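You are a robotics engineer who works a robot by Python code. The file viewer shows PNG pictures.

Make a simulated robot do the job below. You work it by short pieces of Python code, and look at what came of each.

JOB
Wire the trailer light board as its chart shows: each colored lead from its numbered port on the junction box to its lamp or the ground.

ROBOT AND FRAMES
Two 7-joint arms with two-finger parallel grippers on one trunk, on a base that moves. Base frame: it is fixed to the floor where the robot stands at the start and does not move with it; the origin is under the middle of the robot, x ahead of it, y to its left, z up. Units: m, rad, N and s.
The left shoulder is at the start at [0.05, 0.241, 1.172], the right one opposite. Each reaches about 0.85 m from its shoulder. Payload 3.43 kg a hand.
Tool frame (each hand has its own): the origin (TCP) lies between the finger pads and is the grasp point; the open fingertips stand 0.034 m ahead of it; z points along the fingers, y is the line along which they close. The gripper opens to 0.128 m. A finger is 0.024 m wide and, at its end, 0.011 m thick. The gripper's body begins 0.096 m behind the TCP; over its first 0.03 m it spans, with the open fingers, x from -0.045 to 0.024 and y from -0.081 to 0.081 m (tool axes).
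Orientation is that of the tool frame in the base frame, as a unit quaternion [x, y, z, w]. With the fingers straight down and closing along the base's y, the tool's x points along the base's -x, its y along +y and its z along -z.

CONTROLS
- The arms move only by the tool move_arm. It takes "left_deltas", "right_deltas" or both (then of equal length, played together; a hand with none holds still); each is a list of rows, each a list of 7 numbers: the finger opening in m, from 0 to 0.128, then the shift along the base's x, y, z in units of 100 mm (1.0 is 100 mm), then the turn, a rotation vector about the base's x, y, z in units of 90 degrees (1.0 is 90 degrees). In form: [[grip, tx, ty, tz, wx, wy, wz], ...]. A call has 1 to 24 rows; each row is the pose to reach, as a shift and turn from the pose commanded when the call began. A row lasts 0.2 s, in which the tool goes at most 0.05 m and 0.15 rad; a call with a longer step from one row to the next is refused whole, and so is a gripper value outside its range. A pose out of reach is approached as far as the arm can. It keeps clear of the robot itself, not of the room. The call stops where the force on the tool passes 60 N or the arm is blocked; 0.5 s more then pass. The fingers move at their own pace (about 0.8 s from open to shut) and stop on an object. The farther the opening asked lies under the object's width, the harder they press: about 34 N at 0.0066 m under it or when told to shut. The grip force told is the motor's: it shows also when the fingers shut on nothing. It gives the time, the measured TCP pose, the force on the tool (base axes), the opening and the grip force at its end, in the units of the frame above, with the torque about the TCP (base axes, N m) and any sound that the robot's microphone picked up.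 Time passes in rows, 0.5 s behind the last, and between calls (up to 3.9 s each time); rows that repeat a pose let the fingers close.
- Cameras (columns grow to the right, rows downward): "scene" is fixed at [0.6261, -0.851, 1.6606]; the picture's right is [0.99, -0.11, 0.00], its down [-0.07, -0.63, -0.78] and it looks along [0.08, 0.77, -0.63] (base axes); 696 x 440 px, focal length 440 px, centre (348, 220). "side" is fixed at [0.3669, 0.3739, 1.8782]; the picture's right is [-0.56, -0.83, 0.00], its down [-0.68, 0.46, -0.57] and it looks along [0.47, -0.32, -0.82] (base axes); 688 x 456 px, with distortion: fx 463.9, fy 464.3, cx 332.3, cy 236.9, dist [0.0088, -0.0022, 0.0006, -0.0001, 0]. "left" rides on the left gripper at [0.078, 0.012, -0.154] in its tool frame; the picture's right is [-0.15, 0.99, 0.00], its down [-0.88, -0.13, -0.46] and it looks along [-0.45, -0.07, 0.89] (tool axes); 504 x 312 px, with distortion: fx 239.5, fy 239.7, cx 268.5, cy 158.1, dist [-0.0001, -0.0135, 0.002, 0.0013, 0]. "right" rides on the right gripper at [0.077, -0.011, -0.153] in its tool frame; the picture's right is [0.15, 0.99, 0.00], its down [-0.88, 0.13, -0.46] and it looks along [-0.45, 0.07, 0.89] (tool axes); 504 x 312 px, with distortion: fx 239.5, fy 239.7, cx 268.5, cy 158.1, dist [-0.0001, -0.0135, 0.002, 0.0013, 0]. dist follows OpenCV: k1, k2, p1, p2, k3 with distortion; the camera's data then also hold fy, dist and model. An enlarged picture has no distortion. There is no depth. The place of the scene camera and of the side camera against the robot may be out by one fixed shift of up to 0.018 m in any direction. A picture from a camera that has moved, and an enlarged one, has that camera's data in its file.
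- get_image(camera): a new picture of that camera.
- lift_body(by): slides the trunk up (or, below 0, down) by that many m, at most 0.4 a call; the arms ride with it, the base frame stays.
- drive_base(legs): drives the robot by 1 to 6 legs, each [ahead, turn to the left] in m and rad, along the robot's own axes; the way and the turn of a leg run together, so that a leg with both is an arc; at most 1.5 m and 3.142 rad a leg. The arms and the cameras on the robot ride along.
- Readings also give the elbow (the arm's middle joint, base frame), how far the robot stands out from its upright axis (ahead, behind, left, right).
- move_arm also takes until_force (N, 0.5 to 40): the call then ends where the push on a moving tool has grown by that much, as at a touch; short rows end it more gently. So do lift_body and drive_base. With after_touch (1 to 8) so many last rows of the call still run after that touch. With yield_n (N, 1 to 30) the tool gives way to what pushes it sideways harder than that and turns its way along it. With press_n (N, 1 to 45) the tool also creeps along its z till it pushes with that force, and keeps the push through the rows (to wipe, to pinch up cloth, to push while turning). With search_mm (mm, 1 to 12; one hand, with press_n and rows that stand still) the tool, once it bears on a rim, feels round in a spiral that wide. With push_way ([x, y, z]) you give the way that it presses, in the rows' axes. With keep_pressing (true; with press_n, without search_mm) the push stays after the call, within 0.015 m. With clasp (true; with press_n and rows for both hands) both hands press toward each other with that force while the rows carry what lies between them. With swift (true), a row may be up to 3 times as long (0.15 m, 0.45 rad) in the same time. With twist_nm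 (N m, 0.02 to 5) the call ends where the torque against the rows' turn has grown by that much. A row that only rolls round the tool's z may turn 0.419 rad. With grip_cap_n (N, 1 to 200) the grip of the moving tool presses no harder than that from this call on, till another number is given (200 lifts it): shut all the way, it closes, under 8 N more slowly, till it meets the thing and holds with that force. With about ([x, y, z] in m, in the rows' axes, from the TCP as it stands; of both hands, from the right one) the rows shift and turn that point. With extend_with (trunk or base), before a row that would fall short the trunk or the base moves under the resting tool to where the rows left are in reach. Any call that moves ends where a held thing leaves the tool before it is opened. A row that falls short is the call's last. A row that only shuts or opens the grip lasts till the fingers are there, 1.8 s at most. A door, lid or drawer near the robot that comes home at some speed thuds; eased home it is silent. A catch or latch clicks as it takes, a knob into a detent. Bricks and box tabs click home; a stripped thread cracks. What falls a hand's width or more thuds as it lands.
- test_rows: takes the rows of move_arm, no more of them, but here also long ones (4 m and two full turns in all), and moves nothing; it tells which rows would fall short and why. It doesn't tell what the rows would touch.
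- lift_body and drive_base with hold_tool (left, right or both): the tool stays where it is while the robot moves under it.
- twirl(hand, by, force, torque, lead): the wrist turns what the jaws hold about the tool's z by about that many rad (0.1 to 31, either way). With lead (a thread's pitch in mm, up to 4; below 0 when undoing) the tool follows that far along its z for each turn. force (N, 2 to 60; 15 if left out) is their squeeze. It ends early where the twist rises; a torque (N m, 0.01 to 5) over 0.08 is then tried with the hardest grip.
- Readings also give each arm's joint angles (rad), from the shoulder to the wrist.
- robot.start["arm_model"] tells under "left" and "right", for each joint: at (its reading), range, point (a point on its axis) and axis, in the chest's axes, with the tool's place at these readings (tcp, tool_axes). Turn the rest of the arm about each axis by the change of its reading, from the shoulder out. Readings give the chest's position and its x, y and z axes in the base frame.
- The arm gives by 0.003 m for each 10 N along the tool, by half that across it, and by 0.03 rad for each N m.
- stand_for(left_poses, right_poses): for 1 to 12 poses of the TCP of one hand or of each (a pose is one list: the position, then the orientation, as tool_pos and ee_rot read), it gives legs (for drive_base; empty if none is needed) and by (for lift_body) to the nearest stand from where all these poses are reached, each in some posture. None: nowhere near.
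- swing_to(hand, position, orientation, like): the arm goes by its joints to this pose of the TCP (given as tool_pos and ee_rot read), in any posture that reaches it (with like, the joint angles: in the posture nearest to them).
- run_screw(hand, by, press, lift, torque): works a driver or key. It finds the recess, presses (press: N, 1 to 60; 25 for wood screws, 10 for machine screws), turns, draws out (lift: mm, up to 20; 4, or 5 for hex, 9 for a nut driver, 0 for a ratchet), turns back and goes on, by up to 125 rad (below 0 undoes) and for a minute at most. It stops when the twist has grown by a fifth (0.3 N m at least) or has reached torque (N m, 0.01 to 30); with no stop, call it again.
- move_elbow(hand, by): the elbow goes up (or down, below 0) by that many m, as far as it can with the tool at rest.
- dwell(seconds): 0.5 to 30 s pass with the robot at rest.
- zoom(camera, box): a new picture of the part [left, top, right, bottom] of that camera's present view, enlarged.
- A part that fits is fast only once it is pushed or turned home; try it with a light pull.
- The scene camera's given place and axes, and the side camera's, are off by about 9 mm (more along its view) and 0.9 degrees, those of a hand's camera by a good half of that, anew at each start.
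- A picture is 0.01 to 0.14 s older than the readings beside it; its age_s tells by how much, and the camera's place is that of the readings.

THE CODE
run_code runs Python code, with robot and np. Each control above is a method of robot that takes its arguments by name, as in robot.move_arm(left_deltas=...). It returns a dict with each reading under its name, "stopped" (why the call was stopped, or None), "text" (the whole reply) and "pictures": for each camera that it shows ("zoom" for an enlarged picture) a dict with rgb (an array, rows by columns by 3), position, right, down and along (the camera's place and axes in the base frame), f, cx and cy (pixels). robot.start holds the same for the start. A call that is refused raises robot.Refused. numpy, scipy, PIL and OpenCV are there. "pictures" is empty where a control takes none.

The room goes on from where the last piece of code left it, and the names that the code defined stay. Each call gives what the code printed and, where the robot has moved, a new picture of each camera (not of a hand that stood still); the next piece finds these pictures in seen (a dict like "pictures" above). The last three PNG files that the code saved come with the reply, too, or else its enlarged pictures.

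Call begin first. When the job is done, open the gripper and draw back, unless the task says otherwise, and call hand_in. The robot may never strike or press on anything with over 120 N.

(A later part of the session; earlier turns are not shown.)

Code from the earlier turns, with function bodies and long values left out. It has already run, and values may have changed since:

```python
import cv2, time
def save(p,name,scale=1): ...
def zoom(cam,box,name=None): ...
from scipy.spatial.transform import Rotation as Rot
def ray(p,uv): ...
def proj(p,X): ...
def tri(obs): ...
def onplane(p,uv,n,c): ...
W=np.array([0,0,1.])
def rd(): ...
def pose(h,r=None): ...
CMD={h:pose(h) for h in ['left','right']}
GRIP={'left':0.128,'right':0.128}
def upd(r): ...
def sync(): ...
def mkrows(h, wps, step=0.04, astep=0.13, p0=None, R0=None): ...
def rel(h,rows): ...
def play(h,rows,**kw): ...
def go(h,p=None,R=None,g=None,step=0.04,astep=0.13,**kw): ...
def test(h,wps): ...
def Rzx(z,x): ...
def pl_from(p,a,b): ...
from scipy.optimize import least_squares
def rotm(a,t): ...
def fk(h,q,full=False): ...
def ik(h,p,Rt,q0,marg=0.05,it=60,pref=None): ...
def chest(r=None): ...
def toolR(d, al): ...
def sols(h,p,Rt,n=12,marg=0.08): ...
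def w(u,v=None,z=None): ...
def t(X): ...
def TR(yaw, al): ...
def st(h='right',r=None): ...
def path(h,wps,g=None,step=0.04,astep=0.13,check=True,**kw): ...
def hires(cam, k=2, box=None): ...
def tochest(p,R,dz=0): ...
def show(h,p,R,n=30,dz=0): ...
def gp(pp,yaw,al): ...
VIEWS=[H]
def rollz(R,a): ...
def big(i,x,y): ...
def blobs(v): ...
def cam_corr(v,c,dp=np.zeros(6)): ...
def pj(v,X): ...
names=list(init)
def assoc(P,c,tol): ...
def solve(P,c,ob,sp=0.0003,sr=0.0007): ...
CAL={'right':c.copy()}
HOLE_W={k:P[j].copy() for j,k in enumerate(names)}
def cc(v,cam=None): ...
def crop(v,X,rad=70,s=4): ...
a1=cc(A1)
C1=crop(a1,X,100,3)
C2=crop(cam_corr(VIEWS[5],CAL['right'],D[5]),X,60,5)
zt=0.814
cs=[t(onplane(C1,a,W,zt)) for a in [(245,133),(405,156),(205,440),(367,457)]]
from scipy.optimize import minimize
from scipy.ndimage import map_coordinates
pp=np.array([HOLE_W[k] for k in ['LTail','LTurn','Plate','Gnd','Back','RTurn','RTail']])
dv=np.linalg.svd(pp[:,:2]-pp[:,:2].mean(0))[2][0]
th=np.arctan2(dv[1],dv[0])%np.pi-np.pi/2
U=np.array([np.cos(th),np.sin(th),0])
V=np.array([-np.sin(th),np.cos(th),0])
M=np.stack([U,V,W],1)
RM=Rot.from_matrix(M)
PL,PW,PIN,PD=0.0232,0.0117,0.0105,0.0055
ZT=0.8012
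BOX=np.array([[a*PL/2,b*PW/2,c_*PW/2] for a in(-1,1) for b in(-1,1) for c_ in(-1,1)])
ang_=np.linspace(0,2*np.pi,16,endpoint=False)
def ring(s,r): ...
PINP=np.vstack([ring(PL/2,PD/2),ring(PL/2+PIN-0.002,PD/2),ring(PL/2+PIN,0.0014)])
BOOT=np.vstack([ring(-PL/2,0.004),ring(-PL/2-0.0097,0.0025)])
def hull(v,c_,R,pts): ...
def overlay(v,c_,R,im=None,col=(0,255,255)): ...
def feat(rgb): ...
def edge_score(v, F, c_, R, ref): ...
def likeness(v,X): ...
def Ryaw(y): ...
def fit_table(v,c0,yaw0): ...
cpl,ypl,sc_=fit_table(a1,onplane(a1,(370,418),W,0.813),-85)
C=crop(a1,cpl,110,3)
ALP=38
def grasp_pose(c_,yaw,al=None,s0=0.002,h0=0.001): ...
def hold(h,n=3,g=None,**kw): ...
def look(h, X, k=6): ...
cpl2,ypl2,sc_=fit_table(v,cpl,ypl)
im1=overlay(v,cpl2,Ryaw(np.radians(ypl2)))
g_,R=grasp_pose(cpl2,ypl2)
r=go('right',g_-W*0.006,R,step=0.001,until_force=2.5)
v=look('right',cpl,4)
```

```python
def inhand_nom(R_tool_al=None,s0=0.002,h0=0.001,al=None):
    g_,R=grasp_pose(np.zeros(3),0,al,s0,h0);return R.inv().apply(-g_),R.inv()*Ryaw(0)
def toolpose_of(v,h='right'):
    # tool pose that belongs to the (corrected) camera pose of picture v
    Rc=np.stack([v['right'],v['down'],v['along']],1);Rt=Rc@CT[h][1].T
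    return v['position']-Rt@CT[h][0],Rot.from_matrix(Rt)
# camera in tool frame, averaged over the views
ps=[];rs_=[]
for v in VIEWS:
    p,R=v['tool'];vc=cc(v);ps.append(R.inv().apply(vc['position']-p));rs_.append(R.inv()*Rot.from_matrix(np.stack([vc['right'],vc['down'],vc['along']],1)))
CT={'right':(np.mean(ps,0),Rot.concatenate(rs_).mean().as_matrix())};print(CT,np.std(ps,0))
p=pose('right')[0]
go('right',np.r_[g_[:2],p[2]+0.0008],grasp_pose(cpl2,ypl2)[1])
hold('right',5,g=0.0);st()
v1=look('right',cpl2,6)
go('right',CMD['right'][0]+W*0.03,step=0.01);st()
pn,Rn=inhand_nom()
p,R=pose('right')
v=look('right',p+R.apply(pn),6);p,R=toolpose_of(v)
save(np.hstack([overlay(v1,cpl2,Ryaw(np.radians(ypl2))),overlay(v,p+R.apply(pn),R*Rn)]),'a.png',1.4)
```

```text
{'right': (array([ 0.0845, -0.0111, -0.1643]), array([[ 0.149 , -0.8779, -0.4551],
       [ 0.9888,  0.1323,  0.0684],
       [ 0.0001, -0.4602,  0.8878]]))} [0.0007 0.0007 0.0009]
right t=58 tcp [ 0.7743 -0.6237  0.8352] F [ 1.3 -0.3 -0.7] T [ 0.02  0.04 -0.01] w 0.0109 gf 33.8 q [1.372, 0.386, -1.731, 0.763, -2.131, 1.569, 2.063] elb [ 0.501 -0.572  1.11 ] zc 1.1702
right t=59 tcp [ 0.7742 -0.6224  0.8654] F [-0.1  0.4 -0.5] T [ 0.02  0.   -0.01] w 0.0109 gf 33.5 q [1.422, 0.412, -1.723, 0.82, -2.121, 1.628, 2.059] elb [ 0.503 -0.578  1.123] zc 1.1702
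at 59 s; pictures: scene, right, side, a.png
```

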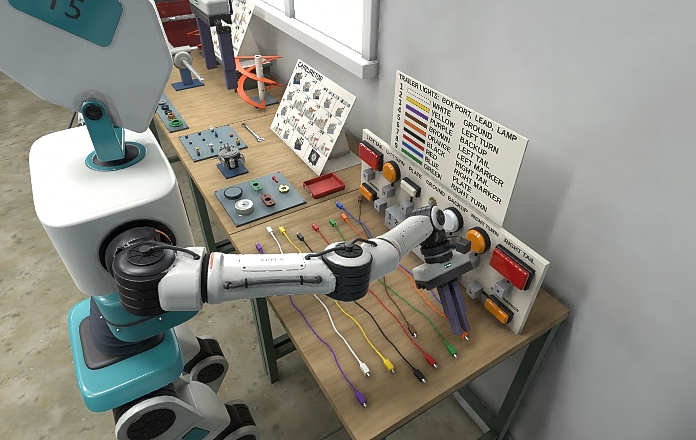

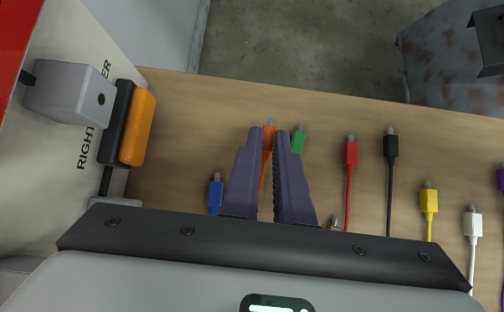

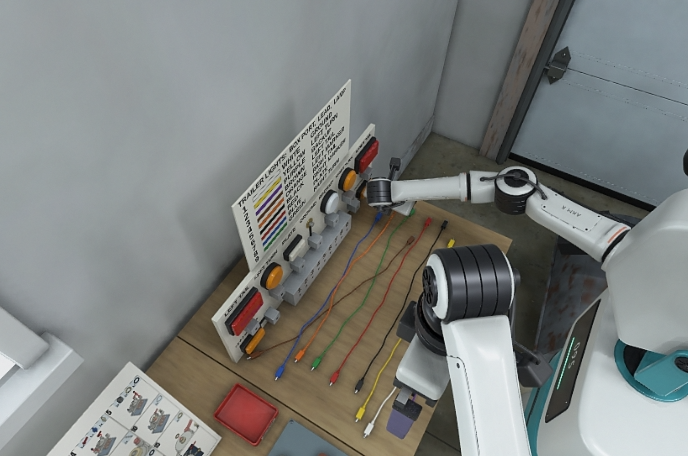

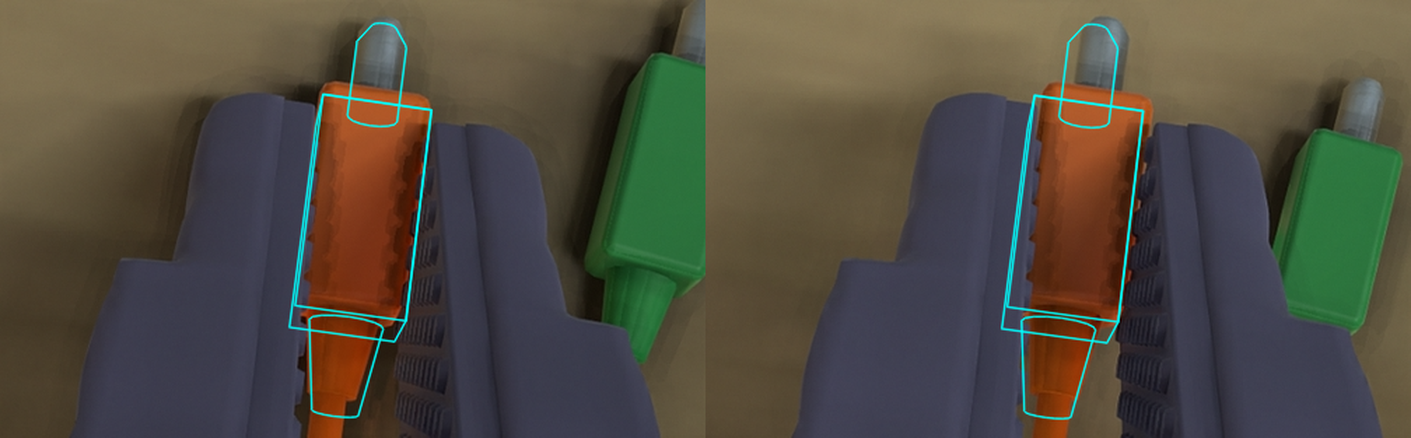

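```python
def ins_pose(key,gap,inh=None):
    # tool pose that puts the pin tip 'gap' in front of the hole
    pn,Rn=inh or inhand_nom()
    c_=HOLE_W[key]-U*(gap+PL/2+PIN);R=Ryaw(0)*Rn.inv()
    return c_-R.apply(pn),R
g1,R1=ins_pose('5',0.02)
path('right',[(w(0.76,-0.58,0.90),TR(-80,ALP)),(w(0.74,-0.45,0.91),TR(-40,ALP)),(g1-U*0.04+W*0.02,R1),(g1,R1)],step=0.025,astep=0.1);st()
v=look('right',HOLE_W['5']-U*0.02,4);p,R=toolpose_of(v)
im=overlay(v,p+R.apply(pn),R*Rn)
for k in '456': cv2.circle(im,tuple(pj(v,HOLE_W[k])[0].round().astype(int)),2,(0,255,255),-1)
save(im,'a.png',1.5)
s=look('scene',HOLE_W['5']-U*0.03,7);save(s,'b.png')
```

```text
right t=64 tcp [ 0.8005 -0.3621  0.8671] F [-0.2 -0.5 -0.1] T [0.   0.01 0.  ] w 0.011 gf 34.0 q [1.485, 0.49, -1.82, 1.52, -2.313, 1.026, 1.34] elb [ 0.494 -0.601  1.14 ] zc 1.1696
at 64 s; pictures: scene, right, side, a.png, b.png
```

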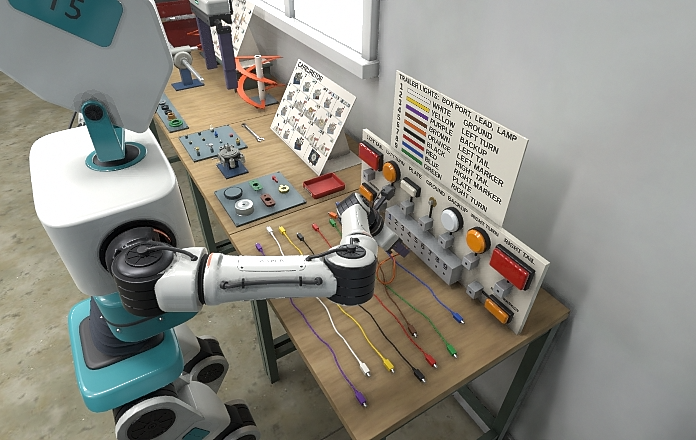

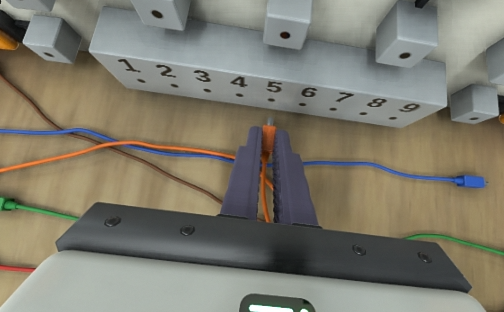

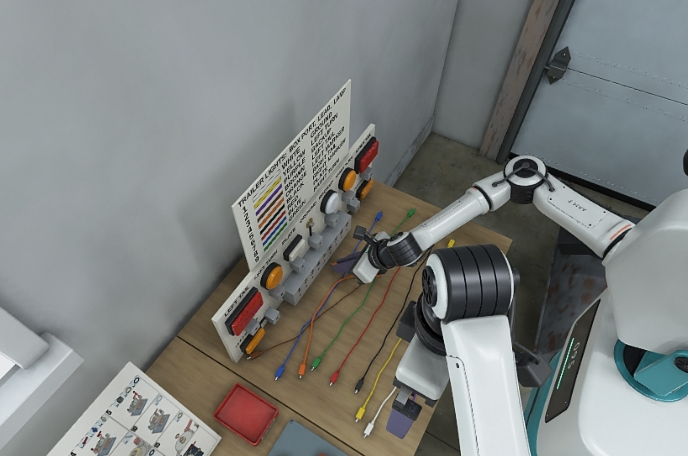

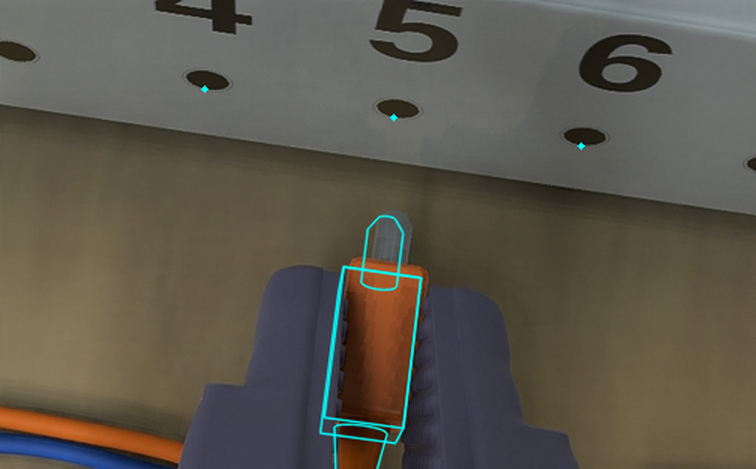

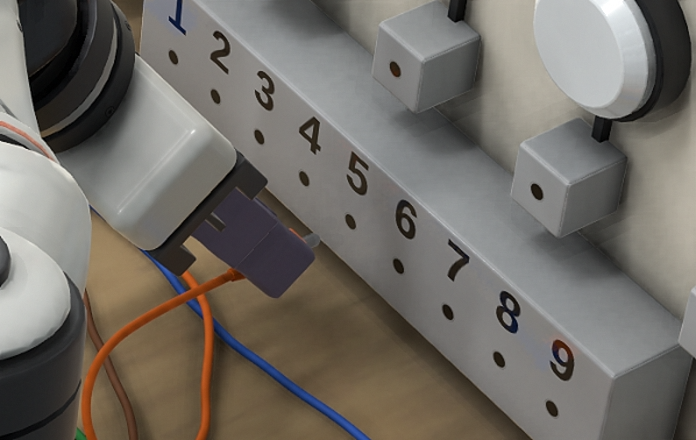

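```python
HP=np.array([HOLE_W[k] for k in names])
def pnp(v,sp=0.001,sr=0.002,tol=None,excl=(),verbose=True):
    B=blobs(v);dist=np.median((HP-v['position'])@v['along']);tol=tol or 0.004*v['f']/dist
    use=[j for j,k in enumerate(names) if k not in excl]
    x=np.zeros(6);mk=lambda x:cam_corr(v,np.zeros(6),x)
    for tl in (tol,0.0012*v['f']/dist):
        uv=pj(mk(x),HP);I=[];O=[]
        for j in use:
            if len(B)==0:break
            d=np.linalg.norm(B[:,:2]-uv[j],axis=1);k=d.argmin();dia=B[k,2]*((HP[j]-v['position'])@v['along'])/v['f']
            if d[k]<tl and 0.0052<dia<0.0095: I.append(j);O.append(B[k,:2])
        if not I: print('pnp: no holes');return v
        O=np.array(O)
        s=least_squares(lambda x:np.r_[((pj(mk(x),HP[I])-O)/0.3).ravel(),x[:3]/sp,x[3:]/sr],x,loss='soft_l1',x_scale=1e-3);x=s.x
    if verbose: print('pnp',[names[j] for j in I],'rms %.2f'%(np.sqrt((s.fun[:-6]**2).mean())*0.3),'dp',(t(x[:3])*1000).round(1),(t(x[3:])*1000).round(1))
    o=mk(x);o['dp']=x;return o
def shift_cam(v,x): return cam_corr(v,np.zeros(6),x)
wide=cc(hires('right',2,[20,0,490,150]));wp=pnp(wide)
vz=shift_cam(look('right',HOLE_W['5']-U*0.028,6),wp['dp'])
# scene camera: register once to the holes
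sh=hires('scene',5,[360,170,520,310]);
uv=pj(sh,HP);B=blobs(sh);print(len(B));save(sh,'b.png')
print(dict(zip(names,uv.round().tolist())))
p,R=toolpose_of(vz)
im=overlay(vz,p+R.apply(pn),R*Rn)
save(np.hstack([vz['rgb'],im]),'a.png',1.5)
```

```text
pnp ['1', '2', '3', '4', '5', '6', '7', '8', '9', 'Plate', 'Gnd', 'Back'] rms 0.11 dp [-1.4  0.2 -0.7] [ 1.2 -0.6 -1.4]
21
{'1': [191.0, 248.0], '2': [222.0, 276.0], '3': [253.0, 305.0], '4': [285.0, 334.0], '5': [318.0, 365.0], '6': [353.0, 396.0], '7': [388.0, 429.0], '8': [424.0, 463.0], '9': [462.0, 498.0], 'LM': [127.0, 165.0], 'LTurn': [165.0, 97.0], 'Plate': [258.0, 176.0], 'Gnd': [351.0, 255.0], 'Back': [453.0, 342.0], 'RTurn': [576.0, 447.0], 'RM': [596.0, 591.0], 'LTail': [69.0, 15.0], 'RTail': [734.0, 582.0]}
at 64 s; pictures: b.png, a.png
```

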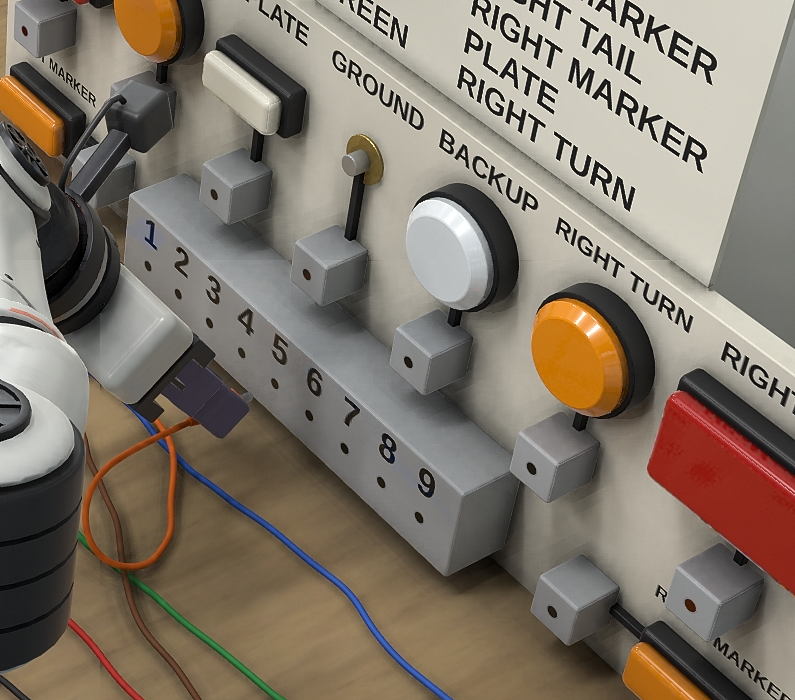

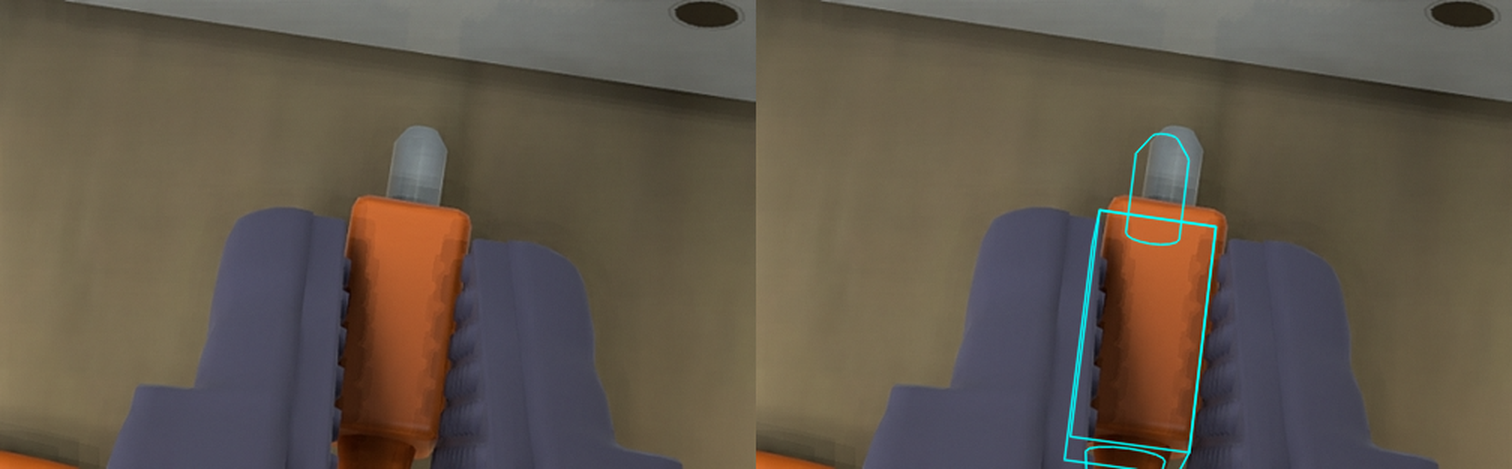

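```python
I=[];O=[]
for j,k in enumerate(names):
    d=np.linalg.norm(B[:,:2]-(uv[j]+[-43,19]),axis=1)
    if d.min()<8: I.append(j);O.append(B[d.argmin(),:2])
O=np.array(O)
s=least_squares(lambda x:np.r_[((pj(cam_corr(sh,x),HP[I])-O)/0.3).ravel(),x[:3]/0.015,x[3:]/0.02],np.zeros(6),x_scale=1e-3)
CAL['scene']=s.x;print(len(I),s.x,np.sqrt((s.fun[:-6]**2).mean())*0.3)
sz=look('scene',HOLE_W['5']-U*0.028,7)
p,R=toolpose_of(vz);c_=p+R.apply(pn)
Cs=crop(sz,c_,90,4)
save(np.hstack([Cs['rgb'],overlay(Cs,c_,R*Rn)]),'a.png')
print('nominal tip vs hole',t(c_+(R*Rn).apply([PL/2+PIN,0,0])-HOLE_W['5'])*1000,(Ryaw(0).inv()*R*Rn).as_rotvec(degrees=True))
```

```text
16 [ 0.0039 -0.0145  0.0071 -0.0029  0.0176  0.0044] 0.2537862016143399
nominal tip vs hole [-18.1303  -0.5111  -0.6781] [ 0.0389 -0.1298  0.0324]
at 64 s; pictures: a.png
```

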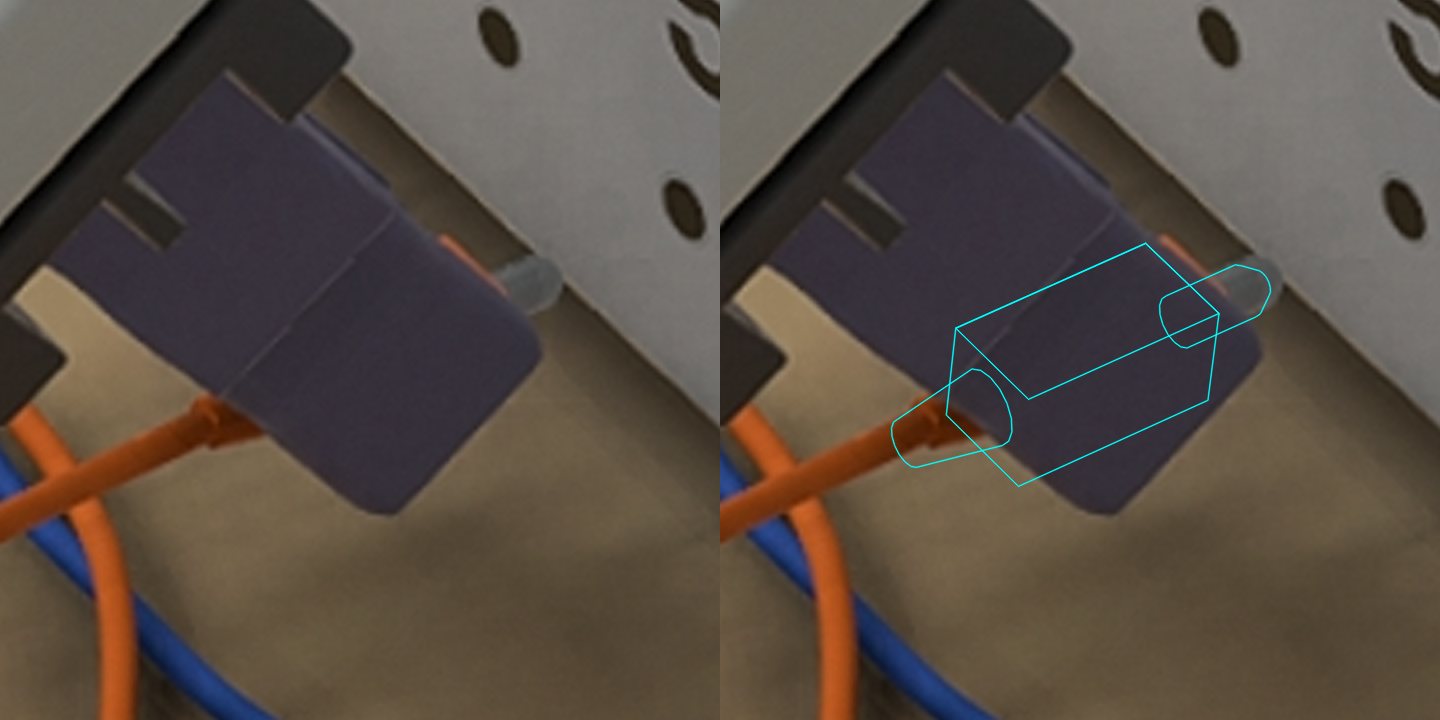

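```python
tip0=c_+(R*Rn).apply([PL/2+PIN,0,0])
tip,e=tri([(vz,pj(vz,tip0)[0]+np.array([13.5,-8])/1.5),(Cs,pj(Cs,tip0)[0]+[11,-9])])
print('tip-model',t(tip-tip0)*1000,e,'tip vs hole',t(tip-HOLE_W['5'])*1000)
off_tool=R.inv().apply(tip-tip0)
d=HOLE_W['5']-U*0.003-tip
go('right',CMD['right'][0]+d,step=0.005);hold('right',2);st()
def align_view(key,h='right',excl=()):
    wide=cc(hires(h,2,[20,0,490,150]));wp=pnp(wide,excl=excl)
    vz=shift_cam(look(h,HOLE_W[key]-U*0.012,6),wp['dp']);return vz
vz=align_view('5');p,R=toolpose_of(vz);c_=p+R.apply(pn+off_tool)
print('tip vs hole',t(c_+(R*Rn).apply([PL/2+PIN,0,0])-HOLE_W['5'])*1000)
sz=look('scene',HOLE_W['5']-U*0.01,7);Cs=crop(sz,c_+U*0.012,52,3)
save(np.hstack([overlay(vz,c_,R*Rn),Cs['rgb'],overlay(Cs,c_,R*Rn)]),'a.png',1.3)
```

```text
tip-model [ 0.2713 -1.15    2.0187] [0.0, 0.0] tip vs hole [-17.8591  -1.6611   1.3406]
right t=65 tcp [ 0.8125 -0.358   0.8655] F [-0.2  0.1  0.5] T [-0.01 -0.   -0.03] w 0.011 gf 34.3 q [1.478, 0.459, -1.812, 1.45, -2.293, 1.004, 1.306] elb [ 0.498 -0.594  1.139] zc 1.17
pnp ['2', '3', '4', '5', '6', '7', '8', 'Plate', 'Gnd', 'Back'] rms 0.12 dp [ 0.1  0.1 -0.4] [-1.2 -0.1  0.1]
tip vs hole [-5.1606  1.3482 -0.451 ]
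Traceback (most recent call last):
  File "code38", line 13, in <module>
    save(np.hstack([overlay(vz,c_,R*Rn),Cs['rgb'],overlay(Cs,c_,R*Rn)]),'a.png',1.3)
         ~~~~~~~~~^^^^^^^^^^^^^^^^^^^^^^^^^^^^^^^^^^^^^^^^^^^^^^^^^^^^^
ValueError: all the input array dimensions except for the concatenation axis must match exactly, but along dimension 0, the array at index 0 has size 313 and the array at index 1 has size 312
at 65 s; pictures: scene, right, side, 207_zoom.png, 209_zoom.png, 211_zoom.png
```

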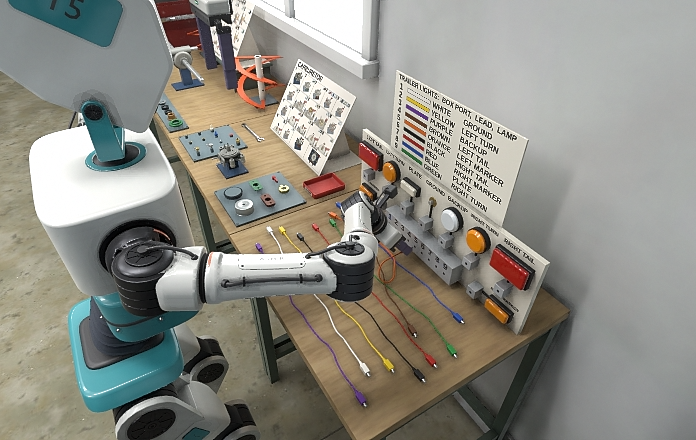

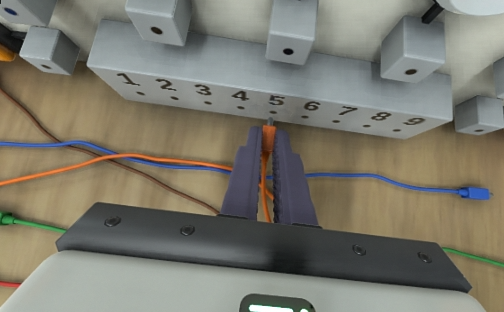

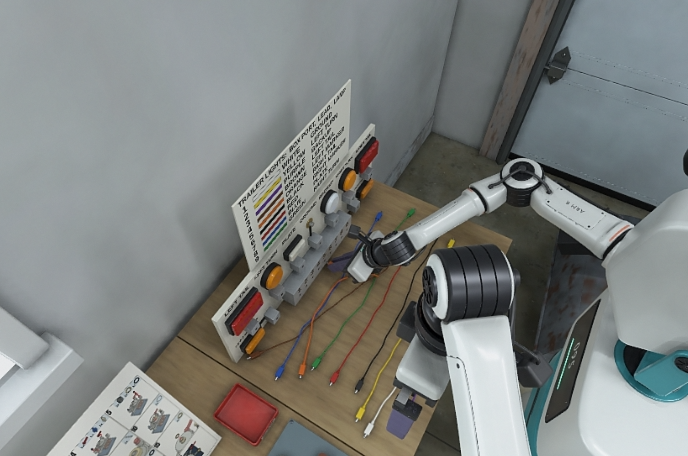

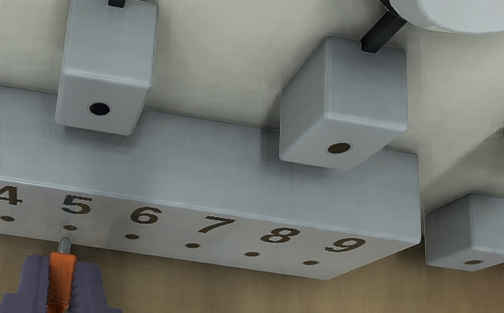

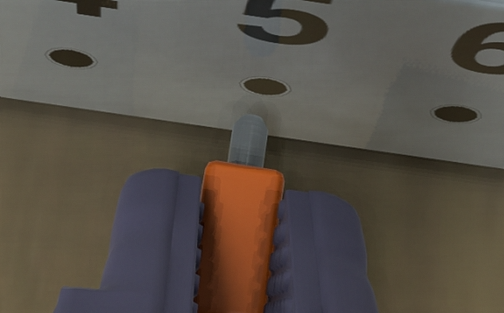

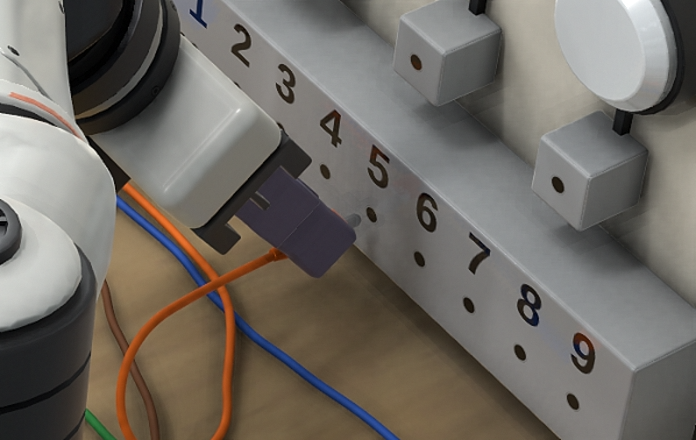

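```python
def hs(*ims):
    ims=[i['rgb'] if isinstance(i,dict) else i for i in ims];H_=max(i.shape[0] for i in ims)
    return np.hstack([np.pad(i,((0,H_-i.shape[0]),(0,0),(0,0))) for i in ims])
INH=(pn+off_tool,Rn)
def wideview(h='right'):
    return cc(hires(h,2,[20,0,490,150]))
def tiperr(key,h='right',verbose=False):
    wp=pnp(wideview(h),excl=FILLED+[key],verbose=verbose);p,R=toolpose_of(wp,h)
    c_=p+R.apply(INH[0]);Rp=R*INH[1]
    return t(c_+Rp.apply([PL/2+PIN,0,0])-HOLE_W[key]),wp,c_,Rp
FILLED=[]
def servo(key,gap,h='right',tol=0.0004,n=5):
    for i in range(n):
        e,wp,c_,Rp=tiperr(key,h);rv=(Ryaw(0).inv()*Rp).as_rotvec(degrees=True)
        print('  tip',(e*1000).round(2),'ang',rv.round(1),'read-cmd',(t(pose(h)[0]-CMD[h][0])*1000).round(1),'dp',(t(wp['dp'][:3])*1000).round(1) if 'dp' in wp else None)
        if max(abs(e[1]),abs(e[2]))<tol and abs(e[0]+gap)<0.0015: break
        if i==n-1: break
        d=-w(e+[gap,0,0]);go(h,CMD[h][0]+d*0.9,step=0.004);
    return e,wp,c_,Rp
def checkpic(key,wp,c_,Rp,h='right',name='a.png'):
    vz=shift_cam(look(h,c_+U*0.012,6),wp.get('dp',np.zeros(6)))
    sz=look('scene',c_+U*0.012,7);Cs=crop(sz,c_+U*0.008,52,3)
    save(hs(overlay(vz,c_,Rp),Cs,overlay(Cs,c_,Rp)),name,1.2);return vz,Cs
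e,wp,c_,Rp=servo('5',0.003);vz,Cs=checkpic('5',wp,c_,Rp)
```

```text
tip [-5.16  1.36 -0.44] ang [ 0.  -0.1 -0. ] read-cmd [-0.2  1.6 -1.2] dp [ 0.1  0.1 -0.4]
  tip [-3.37  0.06 -0.36] ang [ 0.  -0.1 -0.1] read-cmd [ 0.2  1.  -1.2] dp [-0.7  0.   0.3]
at 66 s; pictures: scene, side, a.png
```

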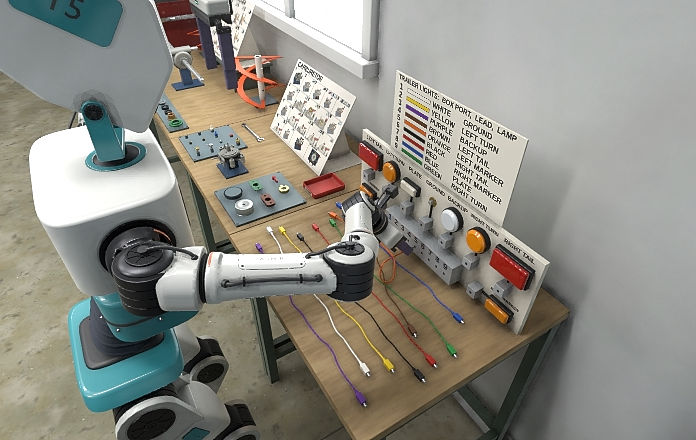

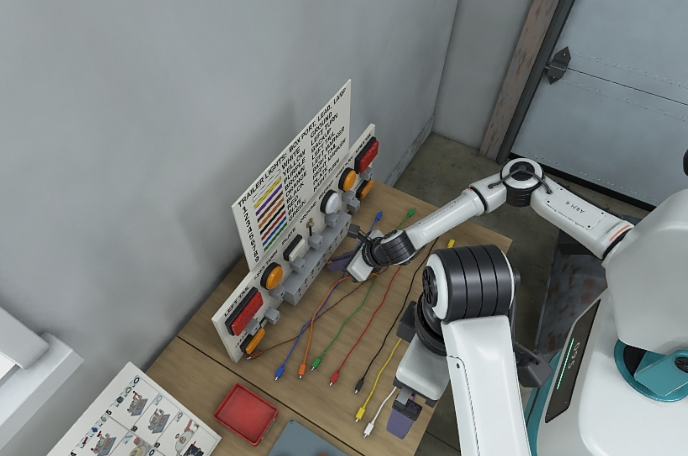

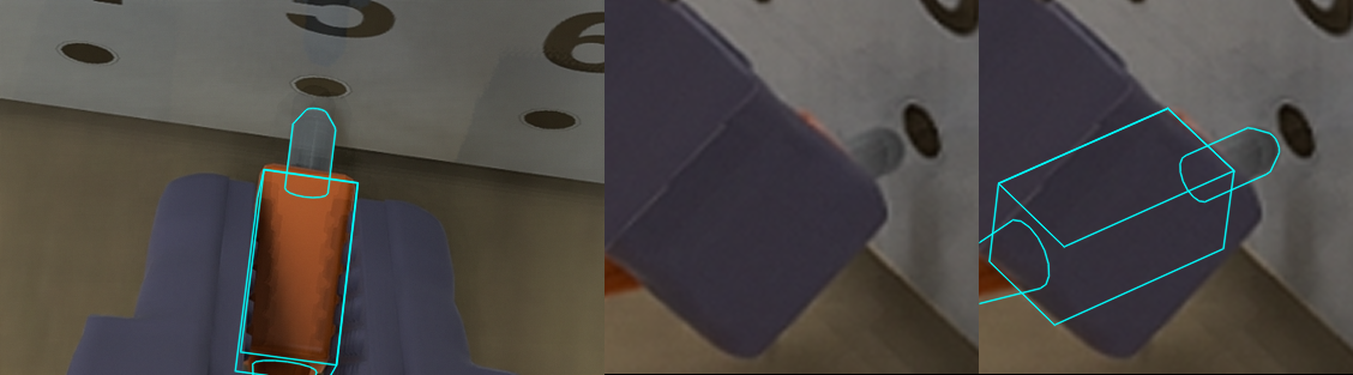

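```python
def extra(r):
    keep=[l for l in r['text'].split('\n') if not any(l.startswith(k) for k in ['time_s','left_','right_','trunk','robot x','stands','chest','stops so','left joints','right joints'])]
    return ' | '.join(keep)
p0=CMD['right'][0].copy();pm0=pose('right')[0]
for dd in [0.006,0.009,0.011]:
    r=go('right',p0+U*dd,step=0.001,until_force=6)
    print(dd,(t(pose('right')[0]-pm0)*1000).round(1),t(r['right_contact_force']).round(1),extra(r))
    if r['stopped']:break
e,wp,c_,Rp=tiperr('5');print(e*1000);vz,Cs=checkpic('5',wp,c_,Rp)
```

```text
0.006 [ 3.9  0.1 -0.3] [-2.   0.4  0.1] 
0.009 [6.3 0.3 0.4] [-5.9 -0.8  0. ] 
0.011 [ 7.8 -0.5 -0.6] [-8.   0.5  1.4] 
[ 4.6801 -0.1395  0.0338]
at 69 s; pictures: scene, right, side, a.png
```

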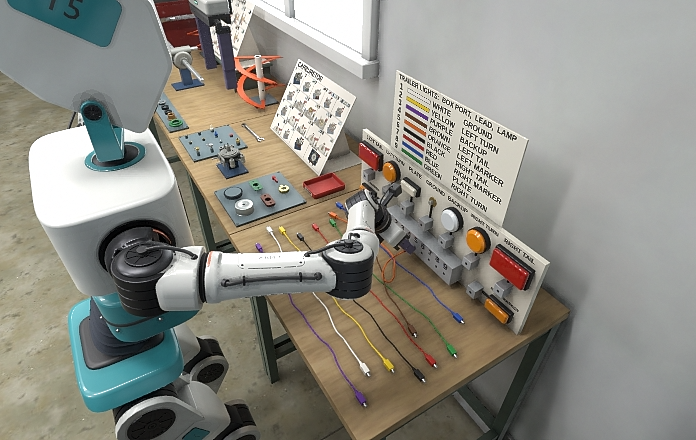

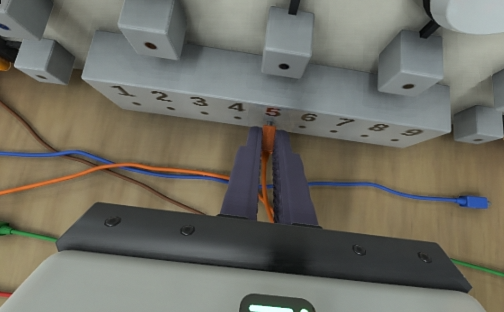

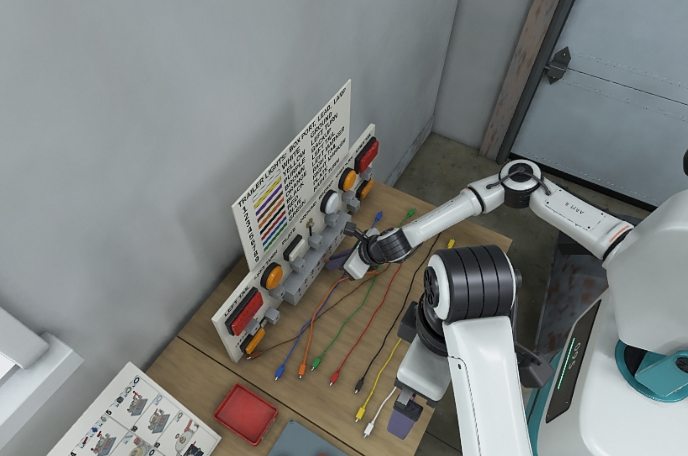

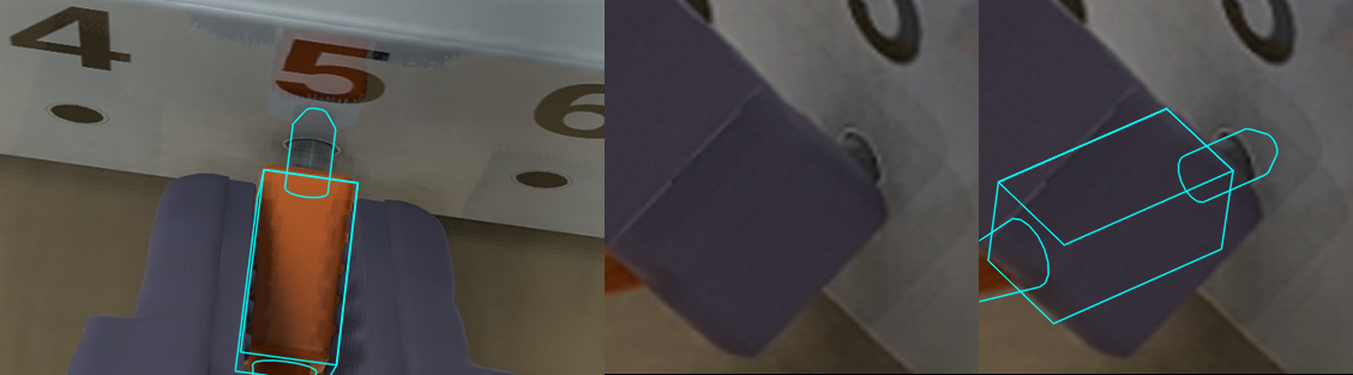

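```python
for dd in np.arange(0.0125,0.0215,0.0015):
    r=go('right',p0+U*dd,step=0.001)
    e,wp,c_,Rp=tiperr('5');F=t(r['right_contact_force'])
    print(round(dd,4),(e*1000).round(1),F.round(1),extra(r))
    if r['stopped'] or F[0]<-22:break
vz,Cs=checkpic('5',wp,c_,Rp)
```

```text
0.0125 [ 4.8 -0.2  0. ] [-9.8 -0.1  1.8] 
0.014 [ 5.4 -0.2 -0.1] [-10.8   0.6   2.3] 
0.0155 [ 8.3 -0.2  0. ] [-8.8  0.6  0.6] heard: snap
0.017 [ 9.3 -0.2  0. ] [-9.8 -0.4  2.5] 
0.0185 [ 9.3 -0.2 -0. ] [-14.2  -0.2   2.9] 
0.02 [ 9.2 -0.3  0. ] [-15.7   0.1   2.5]
at 72 s; pictures: scene, right, side, a.png
```

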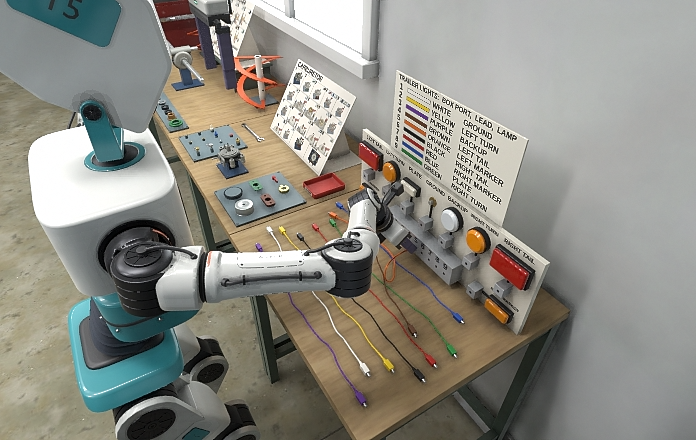

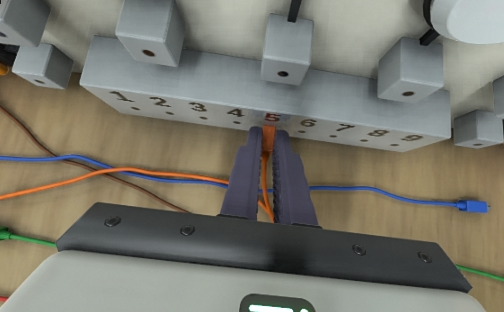

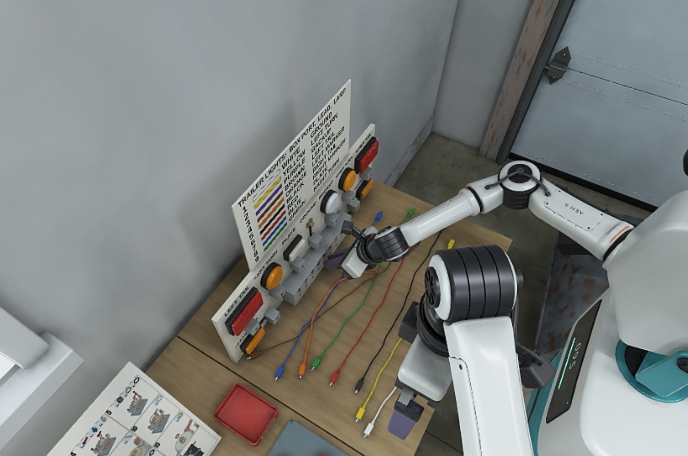

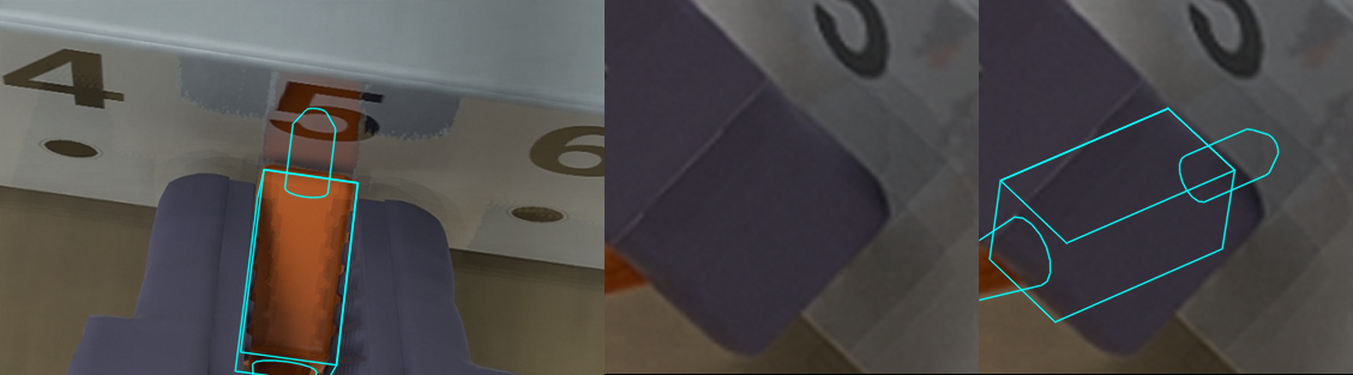

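```python
for dd in [0.0145,0.013,0.0115]:
    r=go('right',p0+U*dd,step=0.002);r=hold('right',2)
    e,wp,c_,Rp=tiperr('5');F=t(r['right_contact_force'])
    print(round(dd,4),(e*1000).round(1),F.round(1),extra(r))
    if F[0]>2.5:break
go('right',p0+U*0.0135,step=0.002)
hold('right',3,g=0.019);st()
zt_=CMD['right'][1].as_matrix()[:,2]
go('right',CMD['right'][0]-zt_*0.03,step=0.008);st()
go('right',w(0.74,-0.37,0.93),TR(0,42));FILLED.append('5')
v=look('right',HOLE_W['5']-U*0.012,5);sz=look('scene',HOLE_W['5']-U*0.012,7)
save(hs(overlay(v,HOLE_W['5']-U*PL/2,Ryaw(0)),sz),'a.png')
```

```text
0.0145 [ 9.4 -0.3 -0. ] [-4.3  0.4  0.9] 
0.013 [ 9.4 -0.3  0. ] [-1.9  1.2 -0.4] 
0.0115 [ 9.3 -0.3  0.1] [2.  2.5 0.1] 
right t=77 tcp [ 0.8288 -0.3623  0.8676] F [-0.6  0.2  0.1] T [-0.   -0.01  0.  ] w 0.0187 gf 0.0 q [1.494, 0.435, -1.826, 1.374, -2.239, 0.967, 1.251] elb [ 0.501 -0.586  1.138] zc 1.1683
right t=78 tcp [ 0.8109 -0.3606  0.8908] F [-0.7 -0.1  0.4] T [ 0.02  0.   -0.01] w 0.0187 gf 0.0 q [1.536, 0.483, -1.81, 1.497, -2.239, 1.035, 1.286] elb [ 0.496 -0.598  1.154] zc 1.1683
at 79 s; pictures: scene, right, side, a.png
```

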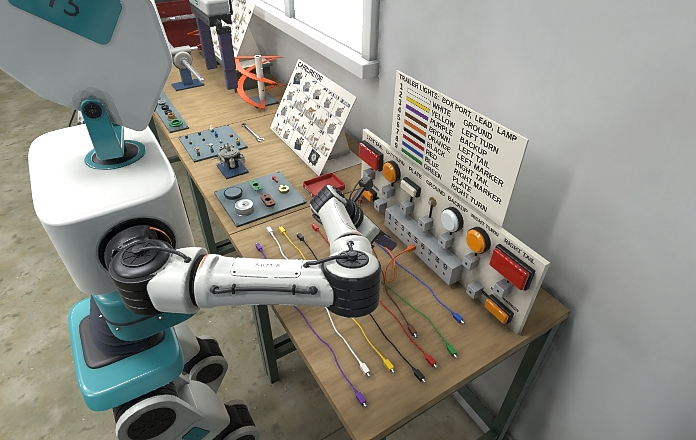

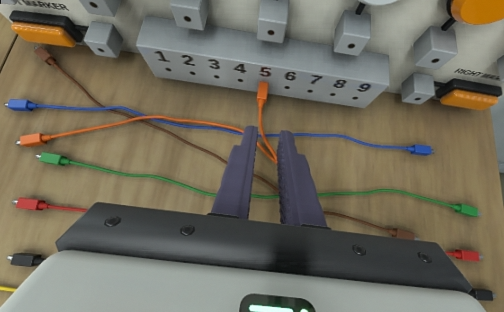

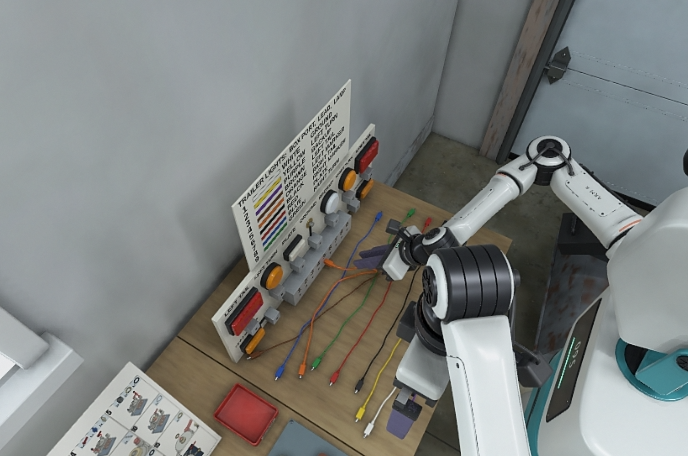

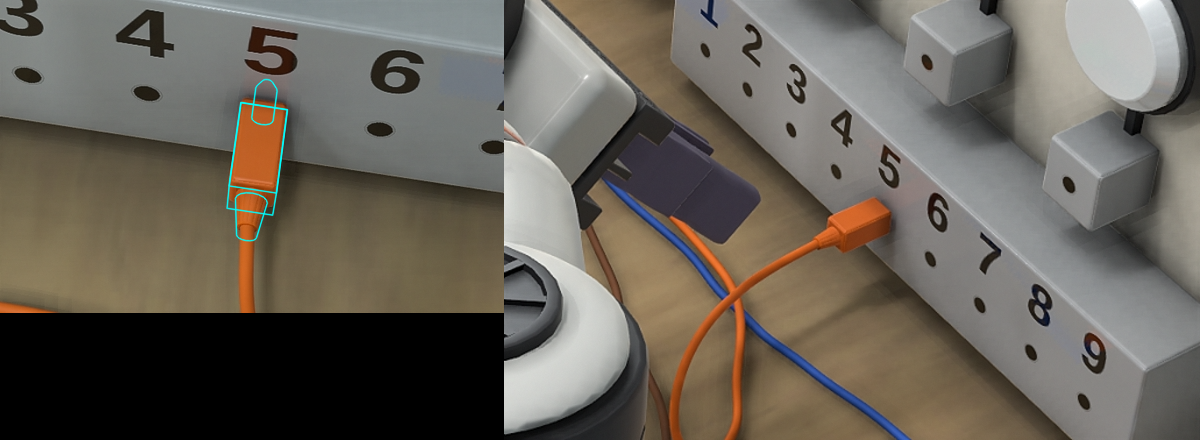

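```python
def topview(views,u0=0.42,u1=0.92,v0=0.03,v1=-0.73,res=0.0007,z=None):
    z=ZT+0.008 if z is None else z
    us=np.arange(u1,u0,-res);vs=np.arange(v0,v1,-res);UU,VV=np.meshgrid(us,vs,indexing='ij')
    X=np.stack([UU,VV,np.full_like(UU,z)],-1).reshape(-1,3)@M.T
    v=views;uv=pj(v,X).astype(np.float32).reshape(UU.shape+(2,))
    im=cv2.remap(v['rgb'],uv[...,0],uv[...,1],cv2.INTER_LINEAR)
    for u_ in np.arange(np.ceil(u0*20)/20,u1,0.05):
        y=int(round((u1-u_)/res));cv2.line(im,(0,y),(8,y),(255,255,255),1);cv2.putText(im,'%.2f'%u_,(10,y+4),0,0.4,(255,255,255),1,cv2.LINE_AA)
        for v_ in np.arange(np.floor(v0*20)/20,v1,-0.05): cv2.circle(im,(int(round((v0-v_)/res)),y),1,(255,255,255),-1)
    for v_ in np.arange(np.floor(v0*20)/20,v1,-0.05):
        x=int(round((v0-v_)/res));cv2.putText(im,'%.2f'%v_,(x-18,im.shape[0]-5),0,0.4,(255,255,255),1,cv2.LINE_AA)
    return im
def survey(name='a.png'):
    v=cc(hires('right',2,[0,0,504,235]));save(topview(v),name);return v
# survey pose: hand high, out of the cameras' way
path('right',[(w(0.66,-0.36,1.05),TR(0,25))],g=0.128);st()
sv=survey()
```

```text
right t=81 tcp [ 0.6598 -0.3598  1.0488] F [ 0.1 -0.7 -0.1] T [-0.03 -0.03  0.  ] w 0.1281 gf 0.0 q [1.859, 0.649, -1.604, 1.948, -1.73, 1.503, 1.302] elb [ 0.462 -0.645  1.242] zc 1.1703
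at 81 s; pictures: scene, right, side, a.png
```

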